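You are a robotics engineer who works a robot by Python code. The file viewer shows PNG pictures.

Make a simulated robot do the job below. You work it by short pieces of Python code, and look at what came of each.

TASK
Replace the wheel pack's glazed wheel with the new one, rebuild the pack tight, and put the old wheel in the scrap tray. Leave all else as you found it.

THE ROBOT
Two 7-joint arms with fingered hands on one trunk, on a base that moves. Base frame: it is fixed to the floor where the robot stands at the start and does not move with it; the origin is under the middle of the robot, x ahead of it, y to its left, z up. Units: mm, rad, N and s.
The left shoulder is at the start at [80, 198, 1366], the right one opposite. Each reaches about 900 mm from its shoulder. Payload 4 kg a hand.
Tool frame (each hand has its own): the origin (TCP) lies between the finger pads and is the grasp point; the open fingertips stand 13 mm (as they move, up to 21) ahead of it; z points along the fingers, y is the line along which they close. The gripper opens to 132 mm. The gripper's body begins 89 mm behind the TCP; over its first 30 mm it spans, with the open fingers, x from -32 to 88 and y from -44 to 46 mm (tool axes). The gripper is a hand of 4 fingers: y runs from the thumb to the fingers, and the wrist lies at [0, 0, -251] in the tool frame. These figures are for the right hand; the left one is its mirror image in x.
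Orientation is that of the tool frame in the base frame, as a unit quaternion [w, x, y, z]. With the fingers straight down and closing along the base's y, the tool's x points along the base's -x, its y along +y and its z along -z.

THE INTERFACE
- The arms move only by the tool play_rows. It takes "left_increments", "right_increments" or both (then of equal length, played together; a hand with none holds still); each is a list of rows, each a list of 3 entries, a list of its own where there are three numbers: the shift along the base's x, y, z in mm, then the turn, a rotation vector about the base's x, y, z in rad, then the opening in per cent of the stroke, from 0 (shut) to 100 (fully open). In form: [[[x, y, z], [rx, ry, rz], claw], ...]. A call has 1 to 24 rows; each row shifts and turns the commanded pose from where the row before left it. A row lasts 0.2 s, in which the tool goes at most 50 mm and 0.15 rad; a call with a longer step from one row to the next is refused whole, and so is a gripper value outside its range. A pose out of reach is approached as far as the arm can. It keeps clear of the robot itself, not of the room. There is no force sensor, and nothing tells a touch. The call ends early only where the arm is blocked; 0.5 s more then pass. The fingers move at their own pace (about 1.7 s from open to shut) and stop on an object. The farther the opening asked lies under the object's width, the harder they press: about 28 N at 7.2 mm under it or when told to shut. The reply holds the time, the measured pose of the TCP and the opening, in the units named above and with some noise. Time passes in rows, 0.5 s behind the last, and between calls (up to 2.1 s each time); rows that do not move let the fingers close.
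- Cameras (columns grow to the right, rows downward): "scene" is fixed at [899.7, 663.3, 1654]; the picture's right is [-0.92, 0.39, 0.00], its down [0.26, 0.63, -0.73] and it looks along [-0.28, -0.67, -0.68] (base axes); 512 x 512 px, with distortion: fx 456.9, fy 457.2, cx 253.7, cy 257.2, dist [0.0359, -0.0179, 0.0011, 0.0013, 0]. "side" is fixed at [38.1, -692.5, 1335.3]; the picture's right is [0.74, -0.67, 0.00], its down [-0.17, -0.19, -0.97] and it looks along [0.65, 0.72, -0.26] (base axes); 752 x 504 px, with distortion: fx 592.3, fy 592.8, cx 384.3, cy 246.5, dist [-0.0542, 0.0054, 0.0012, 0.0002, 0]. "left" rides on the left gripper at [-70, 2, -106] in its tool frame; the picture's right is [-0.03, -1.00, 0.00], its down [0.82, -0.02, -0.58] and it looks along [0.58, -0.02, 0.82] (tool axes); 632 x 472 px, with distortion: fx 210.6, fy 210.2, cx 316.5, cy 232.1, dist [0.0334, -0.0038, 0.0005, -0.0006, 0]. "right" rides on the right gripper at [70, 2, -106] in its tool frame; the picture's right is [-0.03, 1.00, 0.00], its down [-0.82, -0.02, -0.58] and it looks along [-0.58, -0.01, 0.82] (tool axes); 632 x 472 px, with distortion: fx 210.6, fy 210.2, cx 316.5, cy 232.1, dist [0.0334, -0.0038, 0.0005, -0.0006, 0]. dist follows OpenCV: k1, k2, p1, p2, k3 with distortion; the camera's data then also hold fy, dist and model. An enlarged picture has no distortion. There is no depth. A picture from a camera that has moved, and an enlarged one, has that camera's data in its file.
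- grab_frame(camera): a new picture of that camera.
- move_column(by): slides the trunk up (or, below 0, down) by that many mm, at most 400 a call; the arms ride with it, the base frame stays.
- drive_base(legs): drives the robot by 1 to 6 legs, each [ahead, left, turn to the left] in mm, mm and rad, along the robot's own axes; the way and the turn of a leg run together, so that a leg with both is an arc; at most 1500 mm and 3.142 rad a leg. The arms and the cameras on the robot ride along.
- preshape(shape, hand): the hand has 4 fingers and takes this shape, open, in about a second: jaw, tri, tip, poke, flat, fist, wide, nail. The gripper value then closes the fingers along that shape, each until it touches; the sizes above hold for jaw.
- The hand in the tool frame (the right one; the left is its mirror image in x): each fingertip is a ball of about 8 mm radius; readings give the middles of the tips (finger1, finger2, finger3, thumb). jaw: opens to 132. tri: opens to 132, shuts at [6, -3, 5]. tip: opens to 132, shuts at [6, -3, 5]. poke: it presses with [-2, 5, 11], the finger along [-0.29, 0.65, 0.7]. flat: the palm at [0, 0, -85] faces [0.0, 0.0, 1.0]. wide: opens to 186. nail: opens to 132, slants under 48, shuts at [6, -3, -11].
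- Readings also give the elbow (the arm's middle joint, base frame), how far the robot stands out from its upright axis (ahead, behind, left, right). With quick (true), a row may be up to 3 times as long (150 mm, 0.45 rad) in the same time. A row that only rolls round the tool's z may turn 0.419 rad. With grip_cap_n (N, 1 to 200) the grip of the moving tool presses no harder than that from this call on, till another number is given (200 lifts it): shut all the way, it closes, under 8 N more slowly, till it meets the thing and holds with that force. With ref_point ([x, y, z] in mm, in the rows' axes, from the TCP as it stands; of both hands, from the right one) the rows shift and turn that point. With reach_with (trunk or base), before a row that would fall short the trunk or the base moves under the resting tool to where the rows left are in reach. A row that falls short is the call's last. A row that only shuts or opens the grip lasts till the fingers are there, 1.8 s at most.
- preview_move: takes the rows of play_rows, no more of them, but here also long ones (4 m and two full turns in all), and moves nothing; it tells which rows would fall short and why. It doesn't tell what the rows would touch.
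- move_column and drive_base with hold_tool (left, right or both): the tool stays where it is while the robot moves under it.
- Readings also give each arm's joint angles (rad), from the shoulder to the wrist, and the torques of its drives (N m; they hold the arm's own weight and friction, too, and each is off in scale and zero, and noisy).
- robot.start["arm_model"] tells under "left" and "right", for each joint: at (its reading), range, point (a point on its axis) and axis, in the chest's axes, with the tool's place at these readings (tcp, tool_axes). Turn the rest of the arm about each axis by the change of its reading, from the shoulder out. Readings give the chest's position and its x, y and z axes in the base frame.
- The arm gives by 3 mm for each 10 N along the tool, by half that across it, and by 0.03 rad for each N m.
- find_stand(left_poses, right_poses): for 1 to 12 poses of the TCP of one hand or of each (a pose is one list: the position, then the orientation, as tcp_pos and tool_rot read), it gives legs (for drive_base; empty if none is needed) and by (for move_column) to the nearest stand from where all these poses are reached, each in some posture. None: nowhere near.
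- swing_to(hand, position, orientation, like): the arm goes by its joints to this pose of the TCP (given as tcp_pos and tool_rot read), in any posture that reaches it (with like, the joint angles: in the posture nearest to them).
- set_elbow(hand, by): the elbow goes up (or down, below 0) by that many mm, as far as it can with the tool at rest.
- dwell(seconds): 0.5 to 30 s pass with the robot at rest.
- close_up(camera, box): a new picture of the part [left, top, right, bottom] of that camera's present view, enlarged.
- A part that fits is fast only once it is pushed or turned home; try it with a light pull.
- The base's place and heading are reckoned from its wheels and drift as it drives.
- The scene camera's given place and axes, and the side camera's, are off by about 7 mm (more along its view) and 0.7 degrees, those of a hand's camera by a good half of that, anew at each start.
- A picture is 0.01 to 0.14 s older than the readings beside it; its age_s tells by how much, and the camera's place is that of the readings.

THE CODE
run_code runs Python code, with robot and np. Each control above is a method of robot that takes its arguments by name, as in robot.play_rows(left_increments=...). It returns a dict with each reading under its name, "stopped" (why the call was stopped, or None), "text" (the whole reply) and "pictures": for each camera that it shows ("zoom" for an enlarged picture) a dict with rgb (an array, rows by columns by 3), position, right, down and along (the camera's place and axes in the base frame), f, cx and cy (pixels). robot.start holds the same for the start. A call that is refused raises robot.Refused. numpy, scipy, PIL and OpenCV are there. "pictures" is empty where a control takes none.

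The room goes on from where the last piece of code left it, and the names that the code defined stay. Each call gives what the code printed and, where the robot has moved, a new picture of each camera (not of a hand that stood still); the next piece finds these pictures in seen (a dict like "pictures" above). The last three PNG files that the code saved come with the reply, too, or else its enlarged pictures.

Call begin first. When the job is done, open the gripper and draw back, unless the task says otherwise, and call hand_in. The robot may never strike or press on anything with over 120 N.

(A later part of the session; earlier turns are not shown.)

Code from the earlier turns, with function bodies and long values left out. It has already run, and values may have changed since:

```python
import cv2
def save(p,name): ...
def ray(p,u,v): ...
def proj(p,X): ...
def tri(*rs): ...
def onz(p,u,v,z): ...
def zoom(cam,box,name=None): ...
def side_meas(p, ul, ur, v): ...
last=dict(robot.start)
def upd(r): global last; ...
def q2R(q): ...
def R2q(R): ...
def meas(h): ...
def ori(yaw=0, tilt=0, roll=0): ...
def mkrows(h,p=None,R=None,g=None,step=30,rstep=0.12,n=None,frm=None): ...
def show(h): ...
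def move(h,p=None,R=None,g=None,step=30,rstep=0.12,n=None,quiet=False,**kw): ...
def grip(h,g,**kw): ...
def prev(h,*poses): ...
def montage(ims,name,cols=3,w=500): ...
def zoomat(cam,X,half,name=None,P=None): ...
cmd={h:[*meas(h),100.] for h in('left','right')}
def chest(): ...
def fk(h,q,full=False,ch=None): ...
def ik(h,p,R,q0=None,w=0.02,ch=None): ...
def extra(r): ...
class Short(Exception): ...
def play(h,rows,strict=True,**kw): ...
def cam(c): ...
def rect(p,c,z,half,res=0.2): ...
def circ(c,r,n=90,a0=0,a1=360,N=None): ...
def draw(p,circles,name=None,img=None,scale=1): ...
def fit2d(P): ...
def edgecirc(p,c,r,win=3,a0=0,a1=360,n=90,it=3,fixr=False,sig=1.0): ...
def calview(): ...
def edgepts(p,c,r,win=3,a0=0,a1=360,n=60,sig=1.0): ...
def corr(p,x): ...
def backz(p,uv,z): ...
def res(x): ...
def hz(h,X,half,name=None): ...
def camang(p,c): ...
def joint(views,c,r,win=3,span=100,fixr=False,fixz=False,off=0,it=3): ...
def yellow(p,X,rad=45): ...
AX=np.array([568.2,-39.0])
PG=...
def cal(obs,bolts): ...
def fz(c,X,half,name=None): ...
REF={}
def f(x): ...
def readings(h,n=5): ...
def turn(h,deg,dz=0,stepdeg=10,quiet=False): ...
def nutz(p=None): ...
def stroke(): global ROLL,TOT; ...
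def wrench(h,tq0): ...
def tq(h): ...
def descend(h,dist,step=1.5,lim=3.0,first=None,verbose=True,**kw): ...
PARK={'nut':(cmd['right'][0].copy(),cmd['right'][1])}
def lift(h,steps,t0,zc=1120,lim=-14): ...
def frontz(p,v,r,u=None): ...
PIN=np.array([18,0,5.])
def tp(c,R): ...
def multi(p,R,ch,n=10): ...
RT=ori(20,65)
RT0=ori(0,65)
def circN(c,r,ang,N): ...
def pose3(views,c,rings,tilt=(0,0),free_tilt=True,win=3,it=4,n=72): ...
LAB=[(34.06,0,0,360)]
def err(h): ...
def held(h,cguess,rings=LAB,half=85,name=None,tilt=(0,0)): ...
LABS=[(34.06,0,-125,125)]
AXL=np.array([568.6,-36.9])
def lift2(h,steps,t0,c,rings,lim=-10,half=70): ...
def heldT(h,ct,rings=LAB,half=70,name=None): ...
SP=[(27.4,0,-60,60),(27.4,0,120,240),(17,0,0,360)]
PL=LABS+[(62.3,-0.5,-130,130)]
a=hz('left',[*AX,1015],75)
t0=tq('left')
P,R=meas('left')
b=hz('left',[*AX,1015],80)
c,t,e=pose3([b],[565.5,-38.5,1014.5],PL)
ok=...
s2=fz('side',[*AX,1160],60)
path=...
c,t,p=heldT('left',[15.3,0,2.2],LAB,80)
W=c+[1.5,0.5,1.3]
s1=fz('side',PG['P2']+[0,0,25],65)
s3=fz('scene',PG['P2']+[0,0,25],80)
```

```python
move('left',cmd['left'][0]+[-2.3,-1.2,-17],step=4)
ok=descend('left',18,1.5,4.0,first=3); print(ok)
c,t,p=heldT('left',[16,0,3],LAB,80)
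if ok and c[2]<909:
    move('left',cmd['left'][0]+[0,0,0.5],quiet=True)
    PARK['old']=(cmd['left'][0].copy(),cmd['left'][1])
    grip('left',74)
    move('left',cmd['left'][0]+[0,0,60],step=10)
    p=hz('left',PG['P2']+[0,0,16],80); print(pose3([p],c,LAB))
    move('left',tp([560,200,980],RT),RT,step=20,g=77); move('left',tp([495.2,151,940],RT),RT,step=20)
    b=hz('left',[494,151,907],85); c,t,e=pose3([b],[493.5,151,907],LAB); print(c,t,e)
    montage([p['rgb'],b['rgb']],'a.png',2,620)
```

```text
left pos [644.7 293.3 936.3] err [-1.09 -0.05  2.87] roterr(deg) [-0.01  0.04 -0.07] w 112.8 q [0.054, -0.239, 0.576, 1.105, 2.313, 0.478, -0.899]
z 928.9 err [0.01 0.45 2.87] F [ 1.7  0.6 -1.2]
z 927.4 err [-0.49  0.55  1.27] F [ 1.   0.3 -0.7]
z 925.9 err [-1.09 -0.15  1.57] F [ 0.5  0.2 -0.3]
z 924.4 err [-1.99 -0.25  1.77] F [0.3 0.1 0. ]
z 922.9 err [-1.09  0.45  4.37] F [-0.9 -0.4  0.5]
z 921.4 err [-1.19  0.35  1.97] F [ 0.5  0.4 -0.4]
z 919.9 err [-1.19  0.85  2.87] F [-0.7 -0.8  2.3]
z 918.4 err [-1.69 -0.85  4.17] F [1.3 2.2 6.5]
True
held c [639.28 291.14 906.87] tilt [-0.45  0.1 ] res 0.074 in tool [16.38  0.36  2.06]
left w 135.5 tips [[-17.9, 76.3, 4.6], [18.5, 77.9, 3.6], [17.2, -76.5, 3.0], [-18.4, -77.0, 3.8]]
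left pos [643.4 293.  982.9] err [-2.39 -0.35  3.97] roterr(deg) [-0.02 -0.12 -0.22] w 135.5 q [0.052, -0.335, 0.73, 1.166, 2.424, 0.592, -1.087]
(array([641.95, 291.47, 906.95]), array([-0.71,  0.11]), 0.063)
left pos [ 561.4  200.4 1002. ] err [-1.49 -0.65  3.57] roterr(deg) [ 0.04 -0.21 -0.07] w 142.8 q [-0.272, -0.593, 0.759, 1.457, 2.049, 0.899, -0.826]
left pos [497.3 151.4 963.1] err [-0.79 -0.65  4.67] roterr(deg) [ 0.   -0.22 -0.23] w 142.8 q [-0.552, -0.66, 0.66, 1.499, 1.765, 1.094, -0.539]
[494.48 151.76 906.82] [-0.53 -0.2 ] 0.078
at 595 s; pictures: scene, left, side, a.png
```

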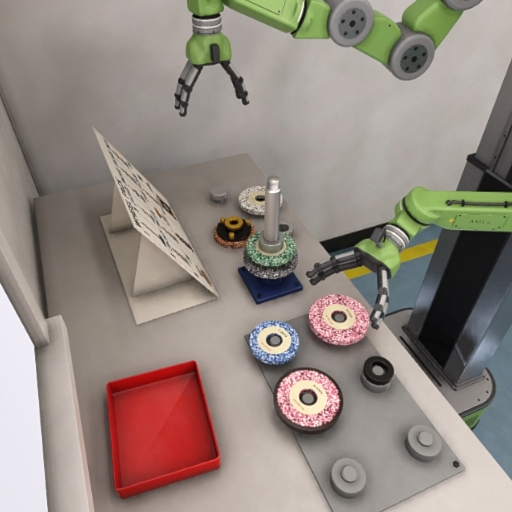

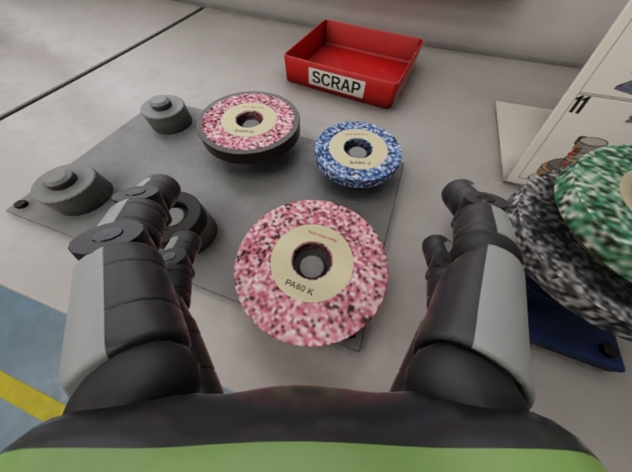

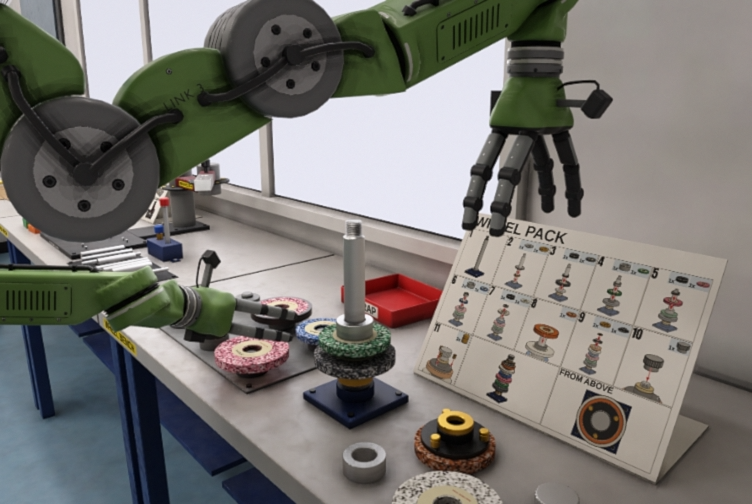

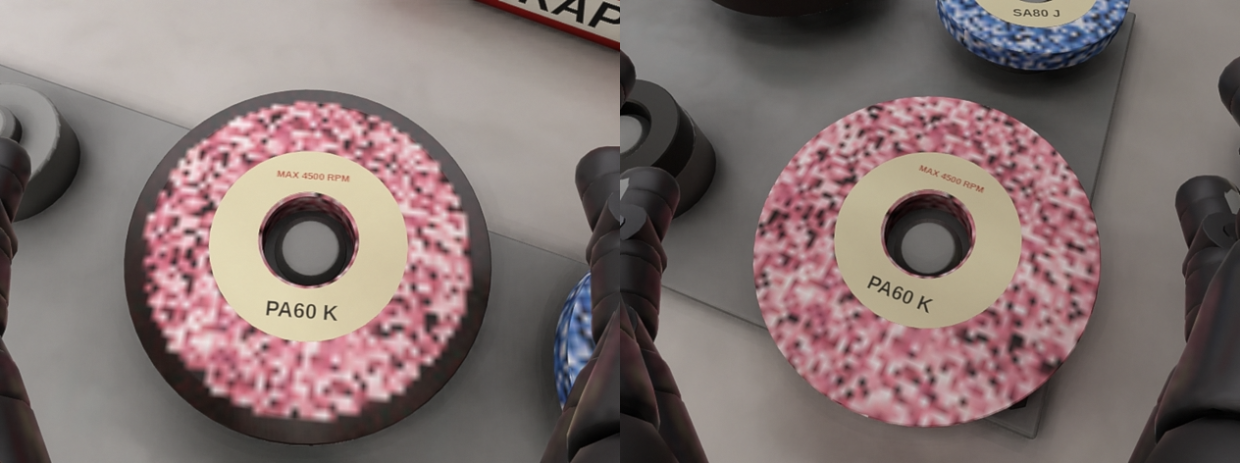

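```python
def gopin(pt,R,step=6,h='left'):
    e=err(h); move(h,tp(pt,R)-e,R,step=step); P,RR=meas(h); print('pin',P+RR.apply(PIN))
gopin([494.3,151.6,912],RT); grip('left',73)
gopin([494.3,151.6,899.0],RT); t0=tq('left')
grip('left',60,grip_cap_n=200); upd(robot.dwell(seconds=1.5)); print(last['left_fingertips'],wrench('left',t0))
move('left',cmd['left'][0]+[0,0,15],step=3); print(wrench('left',t0))
c,t,p=heldT('left',[13.5,0.5,0],LAB,80)
move('left',cmd['left'][0]+[0,0,35],step=8)
move('left',tp([500,149,1050],RT),RT,step=18); move('left',tp([540,130,1184],RT0),RT0,step=18,rstep=0.05); move('left',tp([568.6,-37,1182],RT0),RT0,step=18)
c,t,p=heldT('left',[13.5,0.5,0],LAB,80)
s1=fz('side',[*AX,1160],55); s3=fz('scene',[*AX,1170],80)
W=c+[2.3,-0.5,1.3]
montage([p['rgb'],draw(s1,[(W,34),(W-[0,0,.5],62.5)]),draw(s3,[(W,34),(W-[0,0,.5],62.5)])],'a.png',3,620)
```

```text
left pos [497.2 151.7 929.6] err [-0.78 -1.6   3.85] roterr(deg) [ 0.   -0.22 -0.23] w 142.8 q [-0.548, -0.6, 0.59, 1.421, 1.721, 1.042, -0.426]
pin [494.38 150.66 911.16]
left w 132.9 tips [[-18.0, 76.5, 4.5], [18.0, 75.0, 4.4], [17.9, -75.9, 4.5], [-18.7, -75.9, 3.5]]
left pos [496.6 154.7 917.2] err [-1.47  0.54  3.82] roterr(deg) [ 0.07 -0.05 -0.17] w 132.6 q [-0.545, -0.579, 0.562, 1.393, 1.702, 1.023, -0.382]
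pin [493.72 153.68 898.77]
left w 112.8 tips [[-18.1, 63.6, 4.1], [17.5, 68.0, 4.2], [18.0, -67.4, 4.1], [-18.1, -64.1, 5.4]]
[[-18.1, 63.6, 4.1], [19.1, 67.0, 5.3], [17.8, -66.3, 5.4], [-18.1, -64.1, 5.4]] [-0.62  0.39 -1.04]
left pos [497.4 153.4 930.3] err [-0.67 -0.76  1.92] roterr(deg) [-0.04  0.03 -0.22] w 112.9 q [-0.541, -0.606, 0.593, 1.426, 1.726, 1.037, -0.433]
[ 0.56  0.52 -3.81]
held c [492.34 152.51 921.43] tilt [-0.92  0.15] res 0.089 in tool [10.18  0.88 -0.84]
left pos [495.8 153.3 965.4] err [-2.27 -0.86  2.02] roterr(deg) [-0.04  0.03 -0.22] w 112.8 q [-0.545, -0.672, 0.67, 1.51, 1.775, 1.091, -0.555]
left pos [ 502.5  149.  1071.6] err [-0.39 -1.05  3.17] roterr(deg) [-0.04  0.03 -0.22] w 112.8 q [-0.548, -0.785, 0.888, 1.691, 1.862, 1.286, -0.901]
left pos [ 541.7  129.7 1206.2] err [-1.38 -0.3   3.77] roterr(deg) [-0.06 -0.25  0.1 ] w 112.8 q [-0.29, -0.84, 1.201, 1.808, 2.492, 1.255, -1.644]
left pos [ 571.8  -40.  1203.7] err [ 0.12 -3.    3.27] roterr(deg) [ 0.11 -0.25  0.47] w 112.9 q [-0.738, -0.417, 1.176, 1.377, 2.012, 1.449, -1.333]
held c [ 566.27  -38.   1192.72] tilt [-0.57  0.7 ] res 0.089 in tool [12.28  2.03 -0.41]
at 611 s; pictures: scene, left, side, a.png
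```

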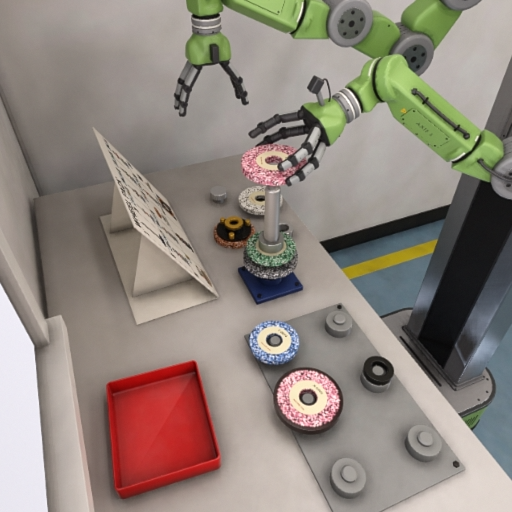

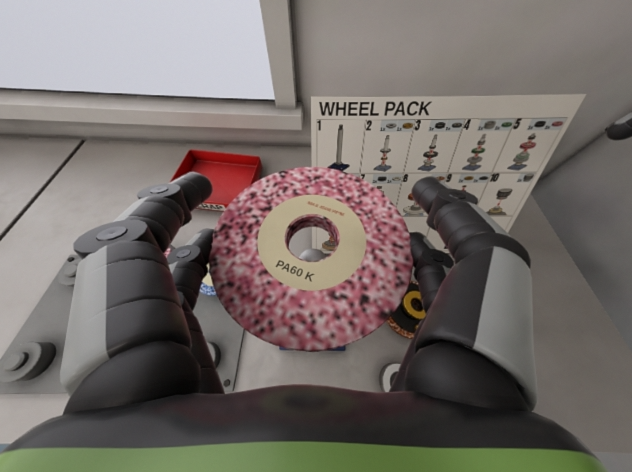

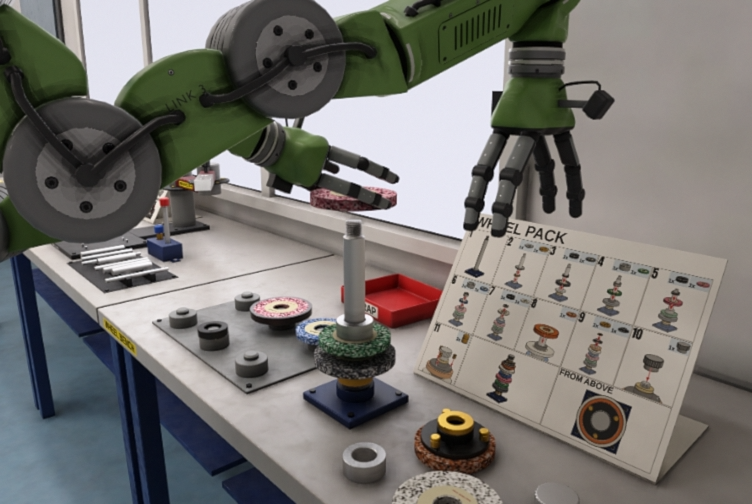

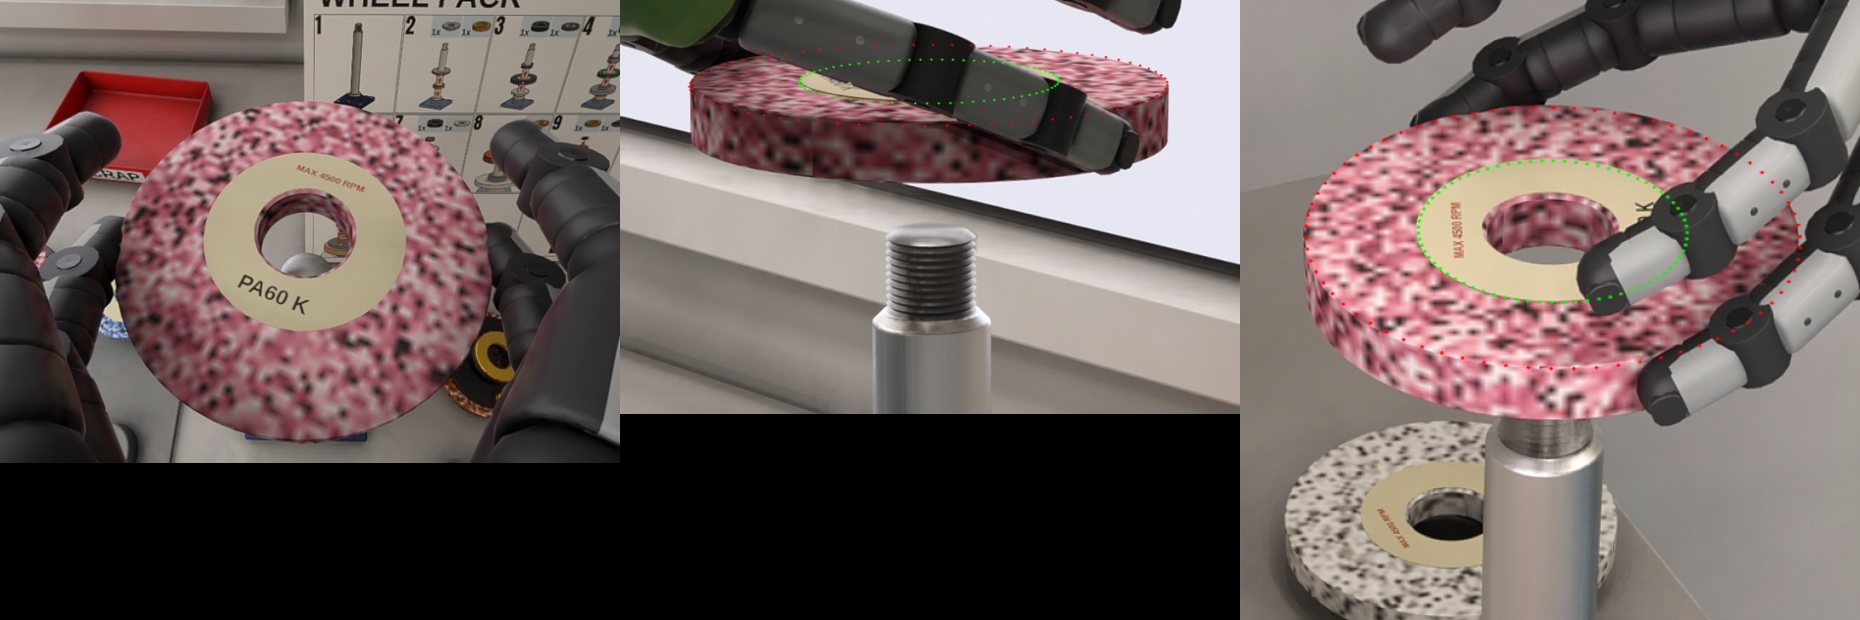

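```python
def wfit(W,rings=((34.06,0,-100,170),)):
    s1=fz('side',W,55); s3=fz('scene',W,80)
    return s1,s3
move('left',cmd['left'][0]+[-0.2,-0.6,-16],step=4); t0=tq('left')
for dz in (8,8,10):
    move('left',cmd['left'][0]+[0,0,-dz],step=3,quiet=True); print(wrench('left',t0).round(1))
c,t,p=heldT('left',[12.3,1,-0.4],LABS,50)
s1=fz('side',[*AX,1145],55); s3=fz('scene',[*AX,1150],70)
W=np.array([*AX,c[2]+1.3])
montage([p['rgb'],draw(s1,[(W,34),(W-[0,0,.5],62.5)]),draw(s3,[(W,34),(W-[0,0,.5],62.5)])],'a.png',3,640)
```

```text
left pos [ 570.3  -39.7 1186.3] err [-1.18 -2.1   1.87] roterr(deg) [-0.03 -0.09  0.25] w 112.9 q [-0.738, -0.422, 1.141, 1.375, 2.018, 1.408, -1.29]
[ 0.3 -0.   0.1]
[-1.  -0.3  0.6]
[ 0.5 -0.5 -0. ]
held c [ 566.39  -39.12 1149.79] tilt [-0.6   0.83] res 0.033 in tool [13.32  0.2  -0.7 ]
at 616 s; pictures: scene, left, side, a.png
```

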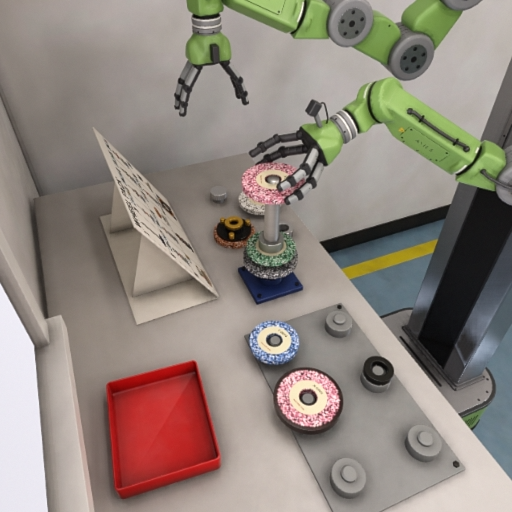

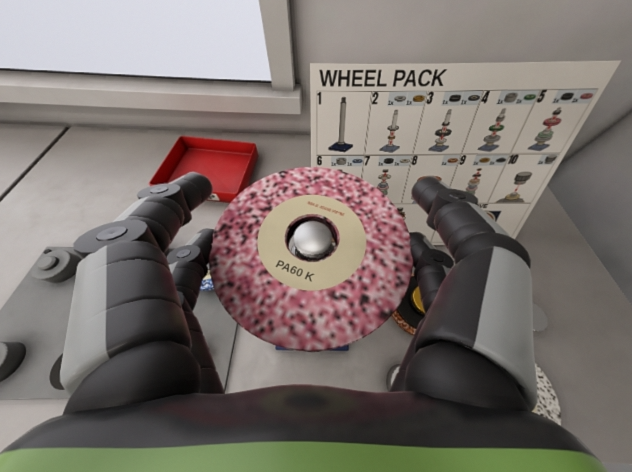

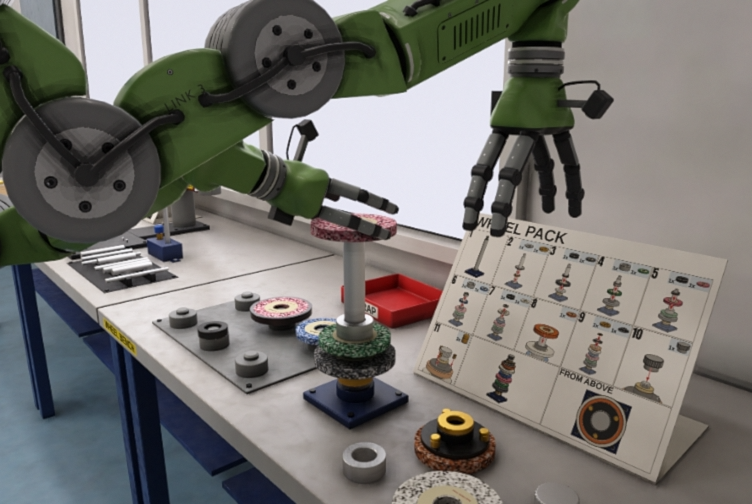

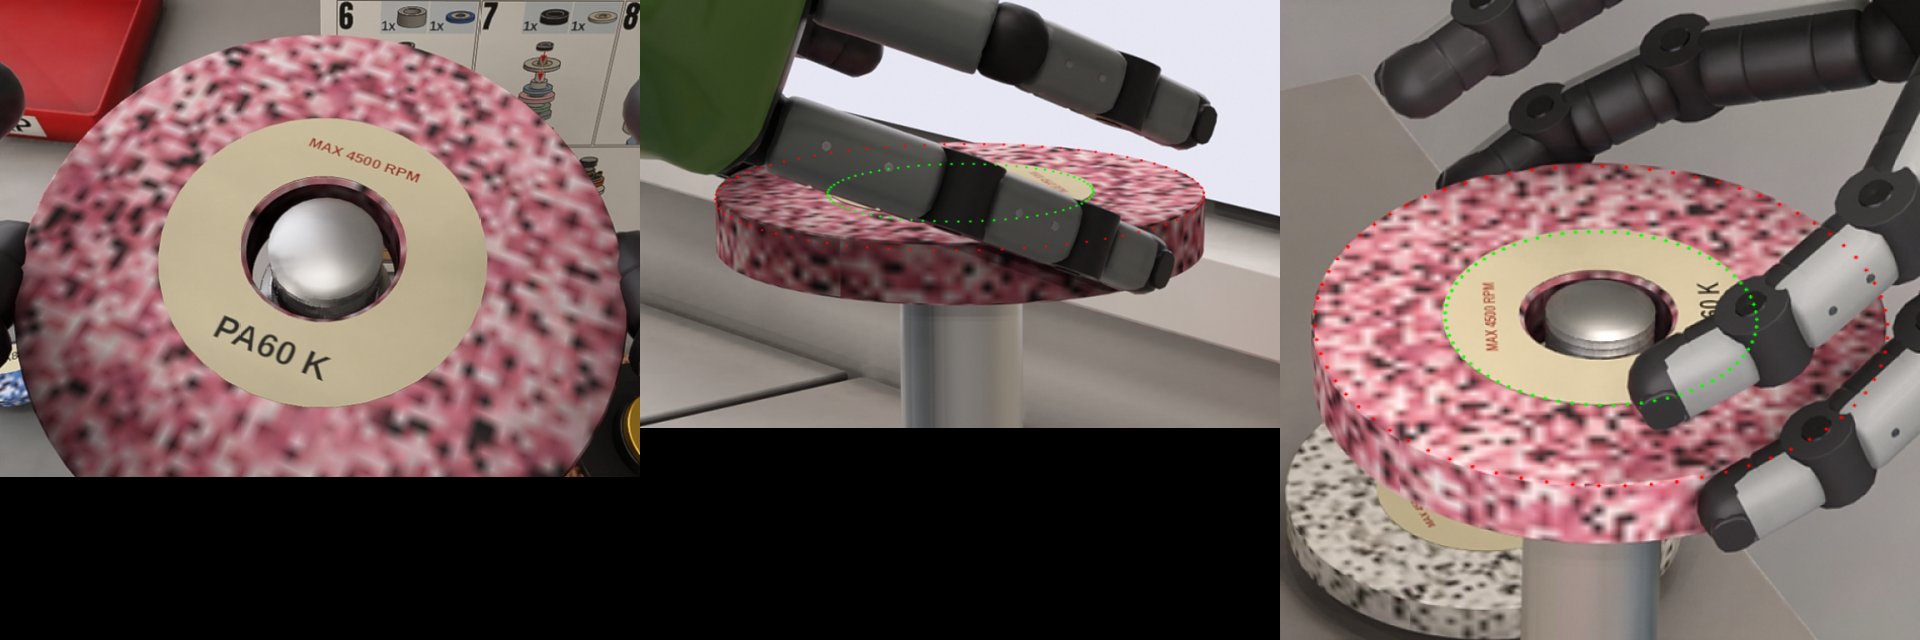

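```python
def slide(h,steps,t0,ct,rings,half=70,lim=6,look=True):
    c=None;p=None
    for dz in steps:
        move(h,cmd[h][0]+[0,0,-dz],step=3 if dz<11 else 4,quiet=True); F=wrench(h,t0)
        print('z',round(cmd[h][0][2],1),'err',err(h),'F',F.round(1),last[h+'_grip_width'])
        if look:
            c,t,p=heldT(h,ct,rings,half)
            if np.abs(t).max()>4: print('tilt stop'); return False,c,p
        if F[2]>lim: print('force stop'); return False,c,p
    return True,c,p
move('left',cmd['left'][0]+[0,-0.3,0],quiet=True)
ok,c,p=slide('left',(3,2,2,2,3,4,6,10),t0,[13,0.3,-0.5],LABS)
if ok: ok,c,p=slide('left',(15,20,20,20,15),t0,[13,0.3,-0.5],LABS)
s1=fz('side',[*AX,1020],55)
montage([p['rgb'],s1['rgb']],'a.png',2,640)
```

```text
z 1155.4 err [ 0.02 -1.1   2.97] F [ 0.1 -0.3 -0.1] 112.9
held c [ 567.07  -37.81 1147.08] tilt [-0.43  0.74] res 0.074 in tool [12.13  1.22  0.76]
z 1153.4 err [ 0.32 -0.9   3.27] F [ 0.2 -0.4 -0.2] 112.9
held c [ 567.35  -38.74 1145.42] tilt [-0.59  0.67] res 0.047 in tool [12.11  0.08  0.72]
z 1151.4 err [ 0.52 -1.2   2.07] F [ 2.2 -0.7 -0.7] 112.9
held c [ 566.24  -38.02 1142.74] tilt [-0.54  0.79] res 0.071 in tool [12.18  1.11 -0.69]
z 1149.4 err [-0.48 -0.6   3.57] F [ 1.1 -1.1  0.7] 112.9
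held c [ 565.88  -38.12 1143.  ] tilt [-0.65  1.24] res 0.07 in tool [11.22  0.42 -0.47]
z 1146.4 err [-1.98 -1.5   3.57] F [ 0.5 -0.6 -0.2] 112.9
held c [ 566.31  -39.69 1138.11] tilt [-0.69  1.32] res 0.07 in tool [12.14 -0.26  2.08]
z 1142.4 err [ 0.02 -0.5   3.87] F [ 2.6 -1.1 -0.8] 112.9
held c [ 565.27  -38.52 1134.71] tilt [-0.55  0.63] res 0.05 in tool [13.14 -0.1  -0.77]
z 1136.4 err [ 0.52 -2.1   2.17] F [ 1.3 -2.2 -0.5] 112.9
held c [ 565.68  -38.58 1129.11] tilt [-0.56  0.71] res 0.054 in tool [11.26  1.44 -1.73]
z 1126.4 err [-0.98 -0.2   3.17] F [ 1.6 -0.6 -0.7] 112.9
held c [ 565.95  -37.26 1117.17] tilt [-0.5   0.55] res 0.049 in tool [13.19  0.86  1.11]
z 1111.4 err [-0.38 -1.8   3.37] F [-0.2 -1.1  0.1] 112.9
held c [ 565.8   -39.13 1102.27] tilt [-0.52  0.59] res 0.053 in tool [13.6   0.62  0.47]
z 1091.4 err [-0.58 -3.5   3.87] F [ 1.8 -1.1 -0.8] 112.9
held c [ 566.03  -39.5  1083.54] tilt [-0.61  0.91] res 0.063 in tool [12.71  1.93  0.55]
z 1071.4 err [-0.38 -1.3   4.27] F [-0.3 -1.5  0.6] 112.9
held c [ 565.92  -39.85 1063.13] tilt [-0.48  0.84] res 0.057 in tool [13.58 -0.63  0.59]
z 1051.4 err [-2.08 -2.2   0.97] F [ 1.3 -1.  -0.7] 112.9
held c [ 565.71  -38.18 1041.37] tilt [-0.51  0.84] res 0.043 in tool [11.56  1.95  1.31]
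z 1036.4 err [-0.38 -1.5   2.47] F [ 3.  -1.6 -1.1] 112.9
held c [ 564.91  -38.39 1028.15] tilt [-0.62  0.64] res 0.066 in tool [12.36  1.04 -1.1 ]
at 628 s; pictures: scene, left, side, a.png
```

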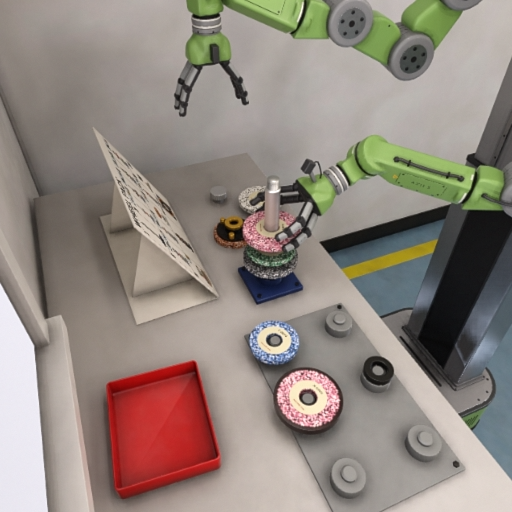

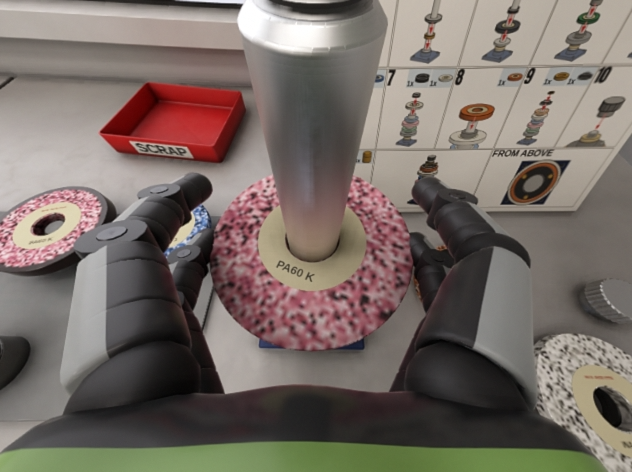

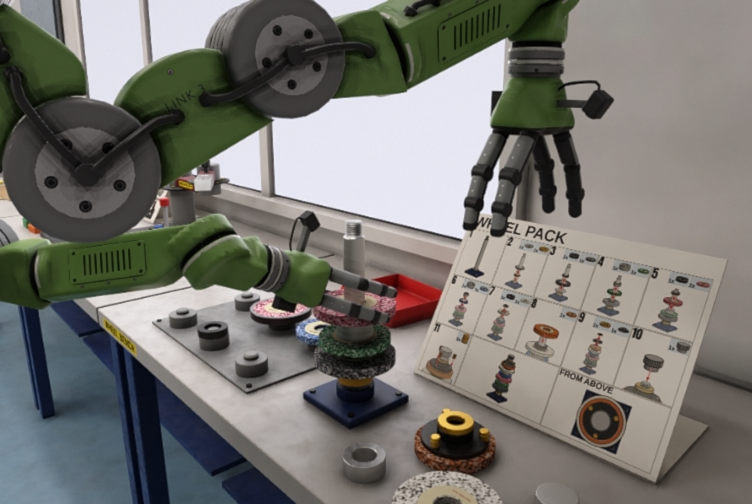

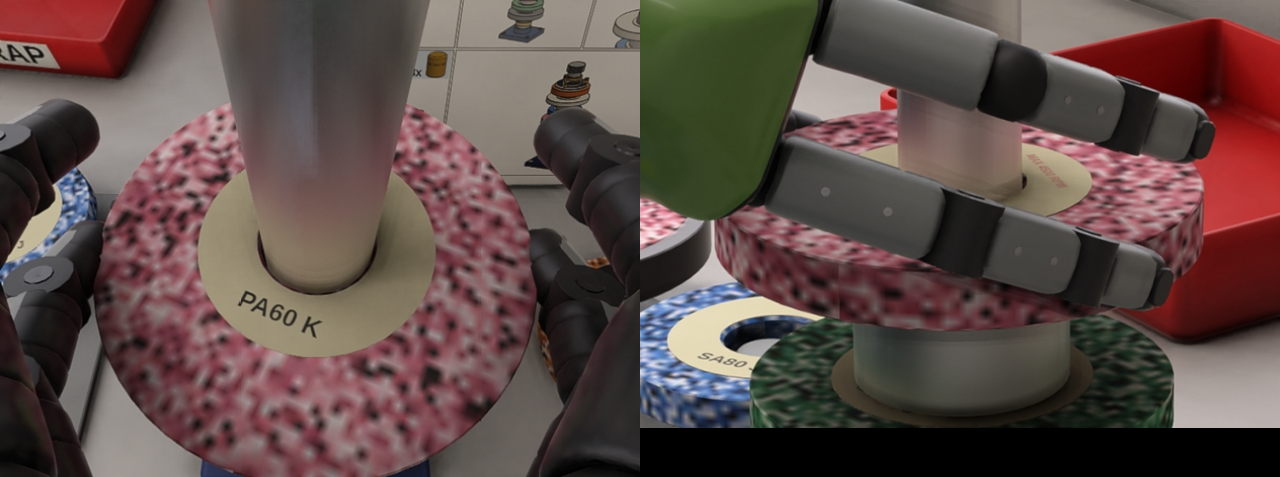

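```python
ok=descend('left',20,1.5,4.0,first=6); print(ok)
c,t,p=heldT('left',[13,0.3,-0.5],LABS,70)
if ok and c[2]<1017:
    move('left',cmd['left'][0]+[0,0,0.5],quiet=True)
    grip('left',77)
    move('left',tp([568.6,-37,1182],RT0),RT0,step=15)
    s1=fz('side',[*AX,1030],60)
    montage([s1['rgb'],REF['side_mid']['rgb']],'a.png',2,752)
```

```text
z 1028.9 err [ 0.22 -1.2   2.97] F [-1.7 -0.1  0.9]
z 1027.4 err [-1.18 -0.4   2.27] F [-0.1 -0.5  0.3]
z 1025.9 err [-1.38 -0.9   2.57] F [-0.5 -0.3  0.7]
z 1024.4 err [-1.58 -1.5   2.67] F [ 1.9 -0.6  0.2]
z 1022.9 err [-1.18 -1.2   4.47] F [-1.6 -0.3  3.2]
z 1021.4 err [-1.38 -1.3   5.67] F [ 3.9 -0.5  6. ]
True
held c [ 565.27  -38.14 1015.92] tilt [-0.35  0.13] res 0.051 in tool [12.17  1.1   0.28]
left w 142.7 tips [[-17.8, 78.8, 2.2], [17.4, 79.7, 1.9], [18.2, -78.8, 2.2], [-18.0, -80.0, 1.6]]
left pos [ 571.4  -38.6 1204.4] err [-0.28 -1.6   3.97] roterr(deg) [-0.03 -0.09  0.25] w 142.4 q [-0.737, -0.417, 1.175, 1.382, 2.018, 1.45, -1.339]
at 637 s; pictures: scene, left, side, a.png
```

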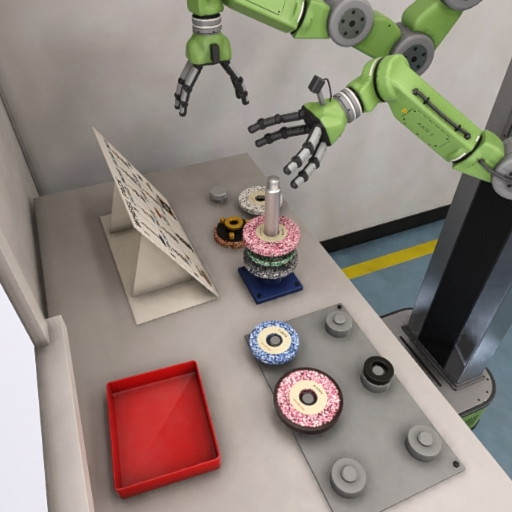

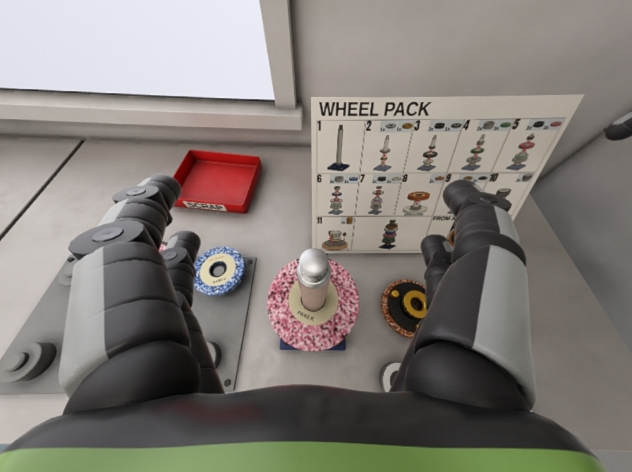

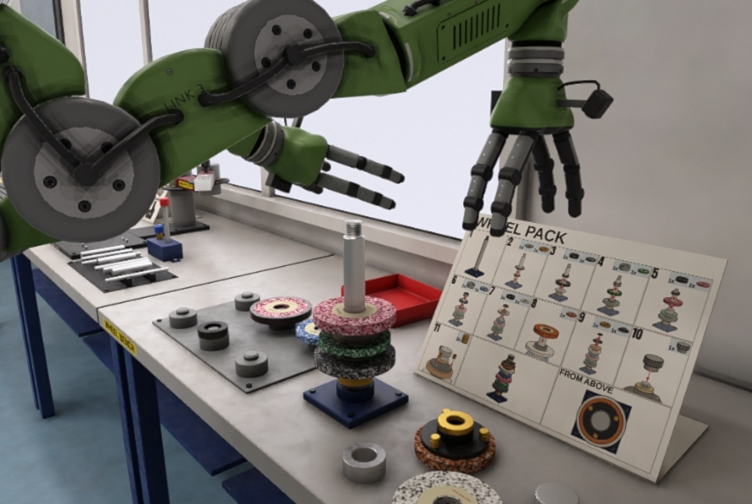

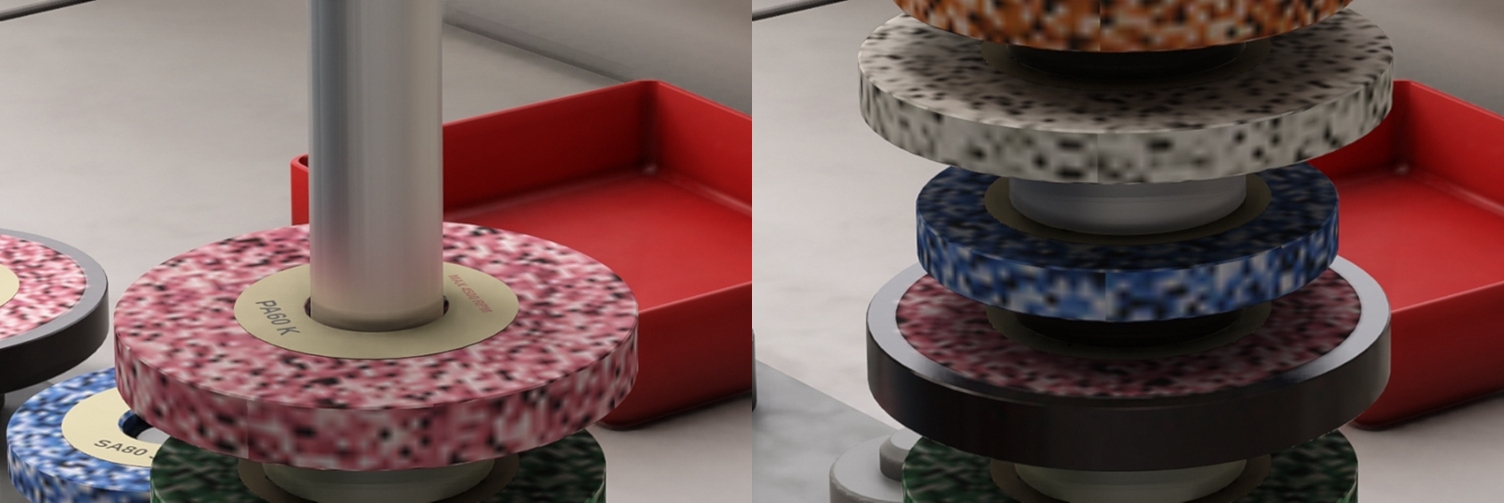

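```python
move('left',tp([570,150,1182],RT0),RT0,step=25)
upd(robot.preshape(shape='jaw',hand='left')); grip('left',58)
move('left',tp([540,230,1080],RT),RT,step=25,rstep=0.08); move('left',tp([491,290.5,935],RT),RT,step=20)
b=hz('left',PG['P4']+[0,0,16],45); c,t,e=pose3([b],[490,290,906.6],SP,free_tilt=False); print(c,e)
move('left',tp([491,290.5,912],RT),RT,step=10)
b=hz('left',PG['P4']+[0,0,16],45); c2,t,e=pose3([b],c,SP,free_tilt=False); print(c2,e); P,R=meas('left'); print('pin',P+R.apply(PIN))
c=(c+c2)/2
move('left',tp(c+[0,0,-4.7],RT)-(np.array([-1.0,-0.8,3.3])+err('left'))/2,RT,step=5); t0=tq('left')
b=hz('left',PG['P4']+[0,0,16],45); c2,t,e=pose3([b],c,SP,free_tilt=False); print(c2,e); P,R=meas('left'); print('pin',P+R.apply(PIN))
s1=fz('side',PG['P4']+[0,0,10],45)
montage([draw(b,[(c2,27.4),(c2,17)]),s1['rgb']],'a.png',2,640)
```

```text
left pos [ 572.1  150.8 1203.7] err [-0.98  0.8   3.27] roterr(deg) [-0.06 -0.25  0.1 ] w 142.4 q [-0.18, -0.737, 1.189, 1.717, 2.613, 1.227, -1.733]
left w 75.4 tips [[-17.2, 46.0, 4.8], [17.6, 45.8, 5.6], [18.0, -44.9, 6.2], [-18.0, -45.8, 5.6]]
left pos [ 541.3  230.3 1101. ] err [-1.59 -0.75  2.57] roterr(deg) [ 0.02 -0.12 -0.06] w 75.8 q [-0.18, -0.764, 0.939, 1.714, 2.238, 1.063, -1.203]
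left pos [493.6 292.5 956.8] err [-0.29  0.95  3.37] roterr(deg) [ 0.02 -0.12 -0.06] w 75.8 q [0.084, -0.761, 0.635, 1.578, 2.379, 0.468, -0.97]
[487.68 289.6  906.65] 0.077
left pos [493.1 291.2 933.6] err [-0.79 -0.35  3.17] roterr(deg) [-0.01  0.04 -0.07] w 75.8 q [0.082, -0.705, 0.564, 1.539, 2.3, 0.422, -0.859]
[488.19 288.84 907.48] 0.078
pin [490.2  290.15 915.18]
left pos [491.  289.3 921.4] err [-0.72 -1.54  3.84] roterr(deg) [-0.07  0.03  0.03] w 75.8 q [0.077, -0.674, 0.515, 1.525, 2.238, 0.4, -0.78]
[488.48 289.55 906.53] 0.079
pin [488.1  288.22 902.98]
at 647 s; pictures: scene, left, side, a.png
```

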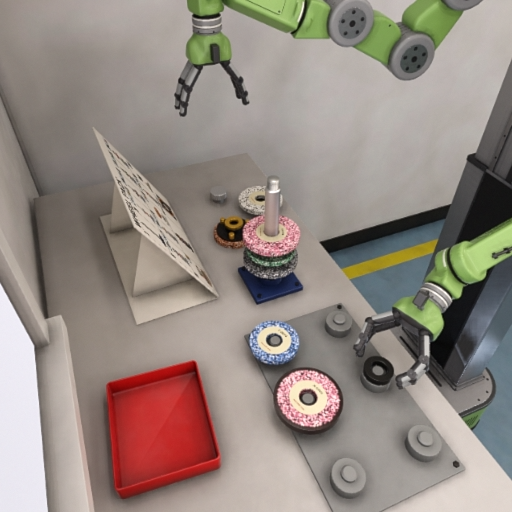

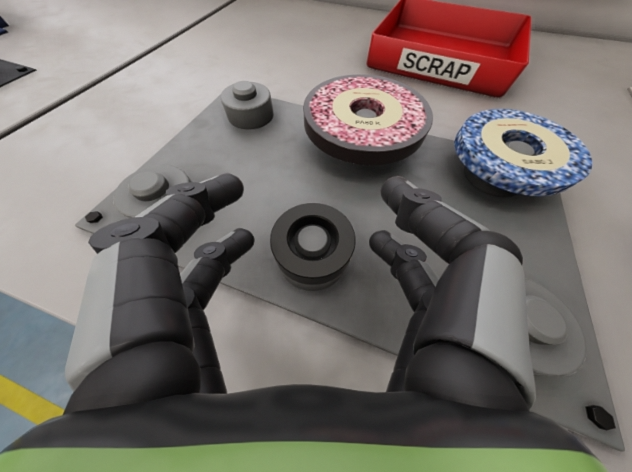

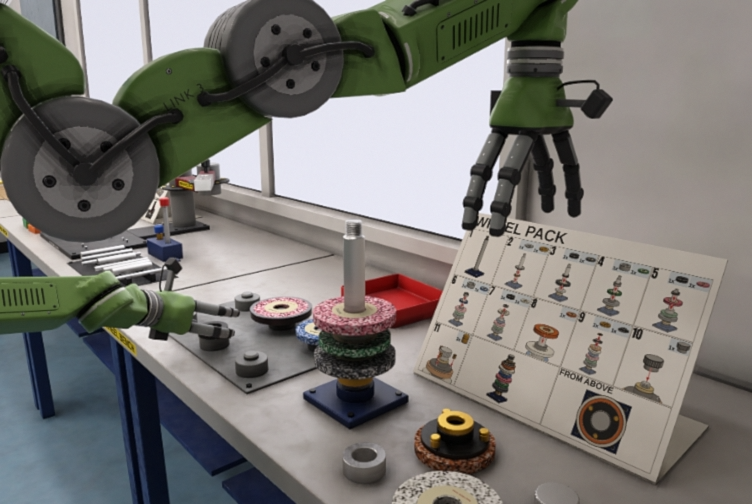

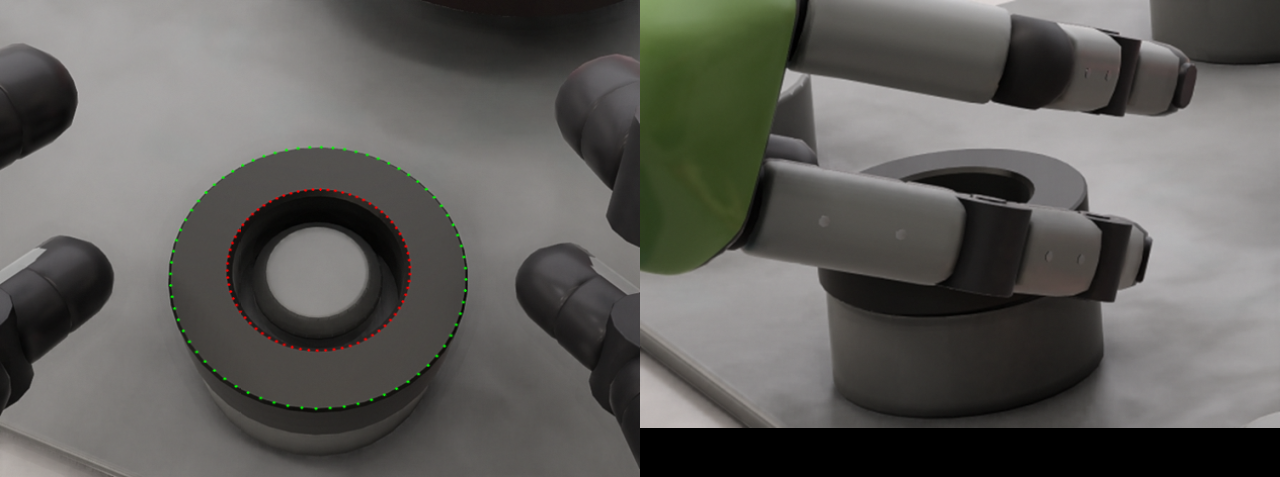

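```python
move('left',cmd['left'][0]+[0,0.5,-0.8],quiet=True); t0=tq('left')
grip('left',33,grip_cap_n=200); upd(robot.dwell(seconds=1.5)); print(last['left_fingertips'],wrench('left',t0))
move('left',cmd['left'][0]+[0,0,15],step=3); print(wrench('left',t0))
c,t,p0=heldT('left',[15,0,3],SP,45)
move('left',cmd['left'][0]+[0,0,35],step=8)
move('left',tp([540,230,1080],RT),RT,step=18); move('left',tp([570,150,1182],RT0),RT0,step=18,rstep=0.05); move('left',tp([568.0,-37.5,1180],RT0),RT0,step=18)
c,t,p=heldT('left',[15,0,3],SP,45)
s1=fz('side',[*AX,1162],40); s3=fz('scene',[*AX,1170],70)
W=np.array([*AX,c[2]+1.3])
montage([p0['rgb'],p['rgb'],draw(s1,[(W,27.4),(W-[0,0,15.3],28)]),draw(s3,[(W,27.4),(W,17)])],'a.png',2,700)
```

```text
left w 45.2 tips [[-18.1, 25.6, 5.1], [18.0, 34.8, 6.4], [17.6, -33.6, 4.4], [-18.7, -28.8, 5.0]]
[[-17.8, 30.6, 4.9], [17.9, 32.6, 6.3], [17.5, -33.3, 6.7], [-18.7, -28.8, 5.0]] [-0.1   0.75  1.77]
left pos [492.  290.7 935.6] err [ 0.28 -0.64  3.84] roterr(deg) [-0.07  0.03  0.03] w 45.3 q [0.082, -0.716, 0.574, 1.541, 2.304, 0.422, -0.864]
[ 2.29  0.88 -3.42]
held c [488.61 291.4  921.89] tilt [-1.19  1.27] res 0.052 in tool [13.66  1.83  3.13]
left pos [491.3 292.4 969.5] err [-0.42  1.06  2.74] roterr(deg) [-0.07  0.03  0.03] w 44.9 q [0.082, -0.803, 0.686, 1.6, 2.407, 0.497, -1.018]
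left pos [ 542.2  230.9 1102.1] err [-0.69 -0.15  3.67] roterr(deg) [-0.02 -0.03  0.2 ] w 44.8 q [-0.178, -0.78, 0.963, 1.698, 2.238, 1.058, -1.199]
left pos [ 573.2  149.5 1202.4] err [ 0.12 -0.5   1.97] roterr(deg) [ 0.11 -0.25  0.47] w 44.8 q [-0.183, -0.745, 1.204, 1.702, 2.606, 1.215, -1.723]
left pos [ 572.   -37.8 1200.6] err [ 0.92 -0.3   2.17] roterr(deg) [ 0.07 -0.09  0.32] w 44.8 q [-0.733, -0.417, 1.171, 1.375, 2.019, 1.442, -1.33]
held c [ 564.81  -37.27 1188.24] tilt [-0.81 -5.58] res 0.156 in tool [14.24  0.56 -1.31]
at 661 s; pictures: scene, left, side, a.png
```

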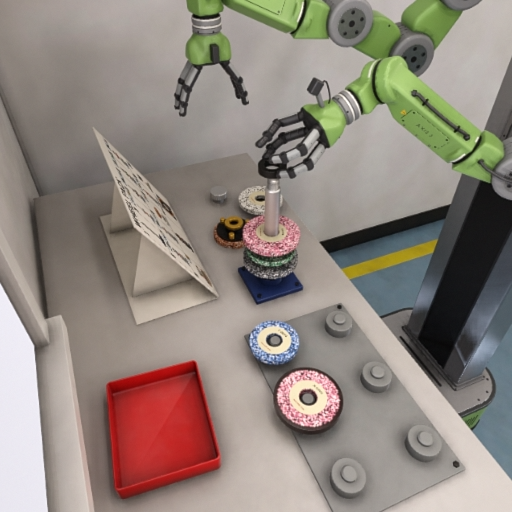

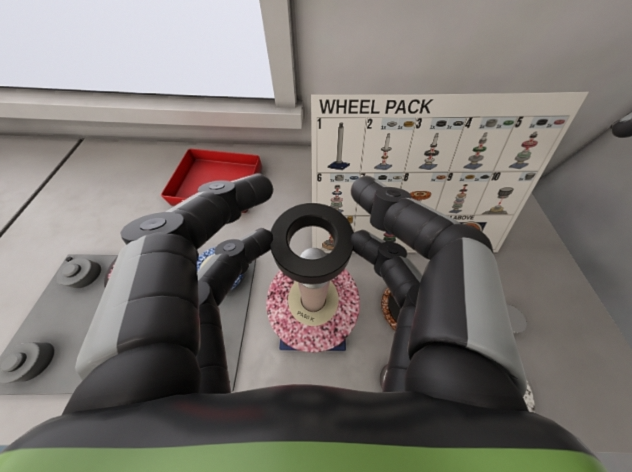

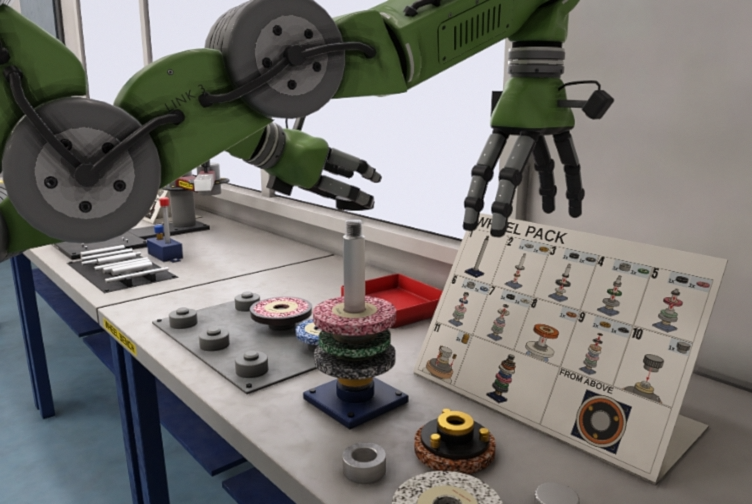

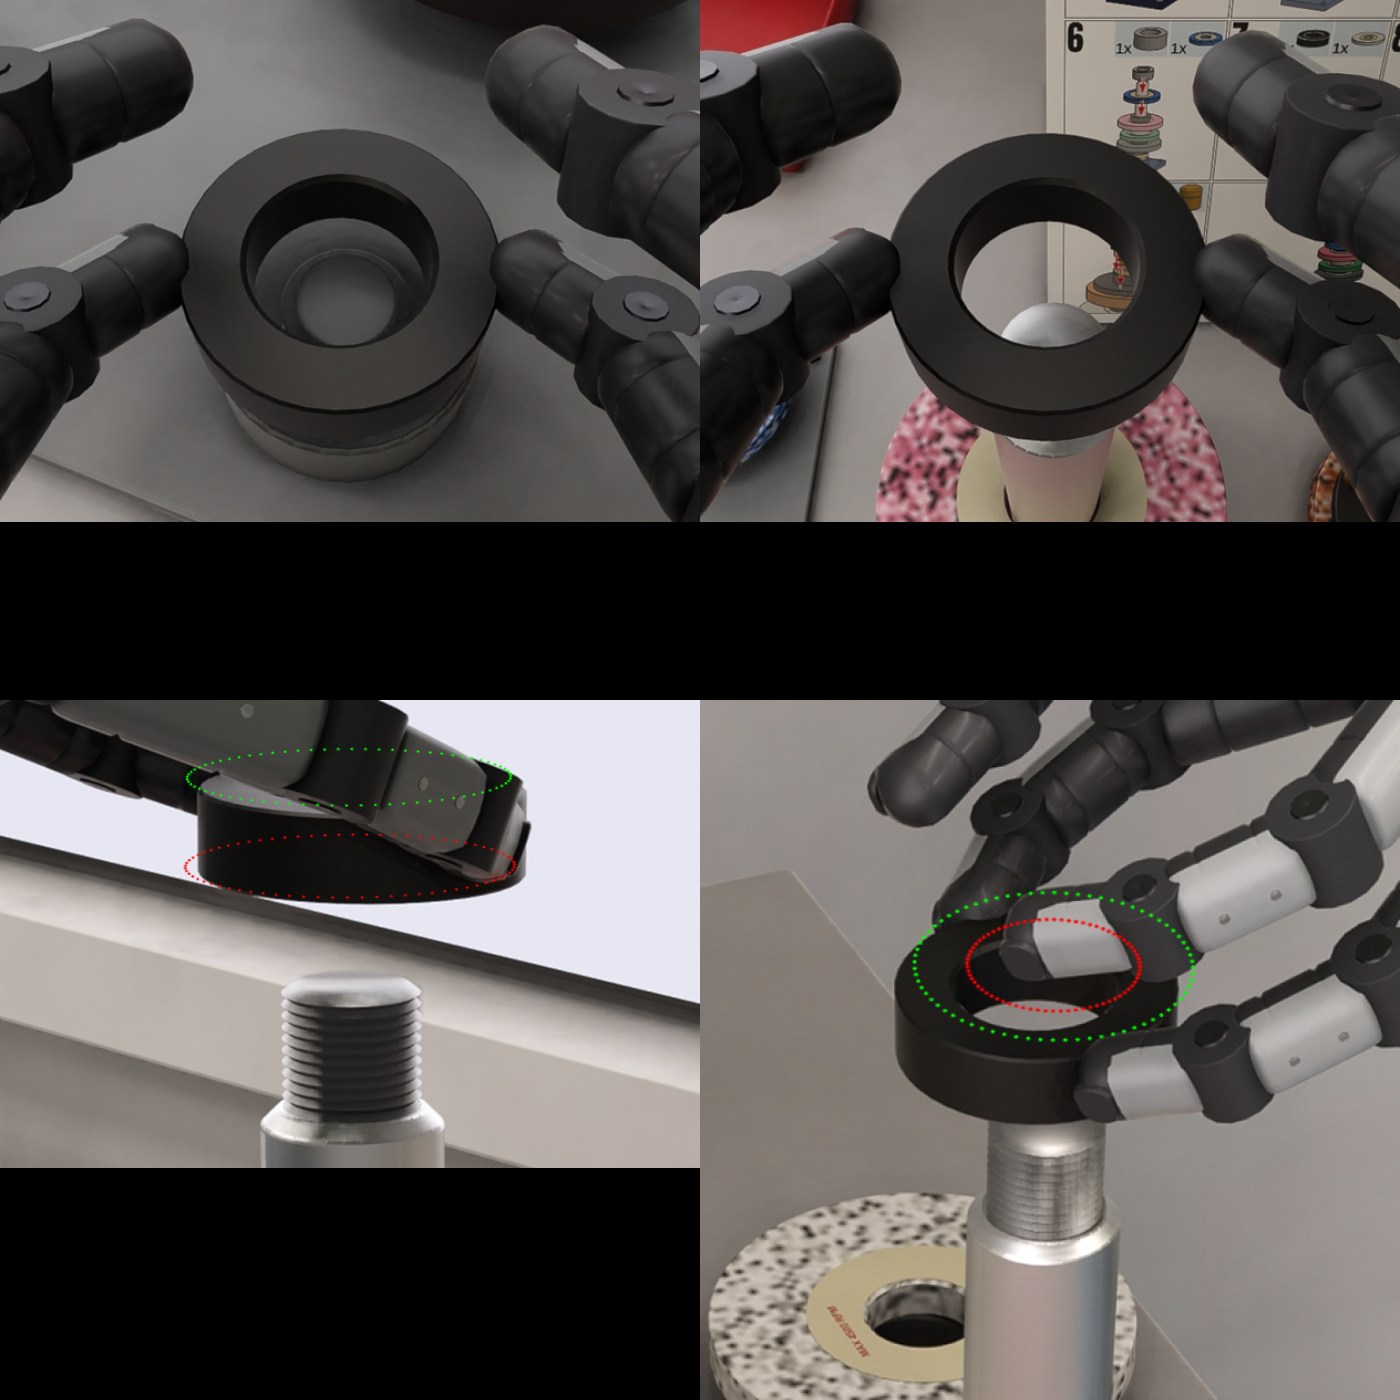

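```python
move('left',cmd['left'][0]+[-4,-1.8,-10],step=4)
def look_sp(ztop,hgt=16):
    W=np.array([*AX,ztop]); P,R=meas('left')
    p=hz('left',W-[2.3,-.5,1.3],40)
    s1=fz('side',W-[0,0,12],35); s3=fz('scene',W-[0,0,5],70)
    montage([p['rgb'],draw(s1,[(W,27.4),(W-[0,0,hgt-.7],28)]),cv2.resize(draw(s3,[(W,27.4),(W,17),(W-[0,0,hgt-.7],28)])[100:400,56:456],None,fx=2,fy=2)],'a.png',3,640)
    return p
p=look_sp(1177.8)
```

```text
left pos [ 566.9  -39.3 1191.9] err [-0.18  0.    3.47] roterr(deg) [-0.03  0.07  0.25] w 44.8 q [-0.745, -0.431, 1.154, 1.384, 2.011, 1.428, -1.3]
at 662 s; pictures: scene, left, side, a.png
```

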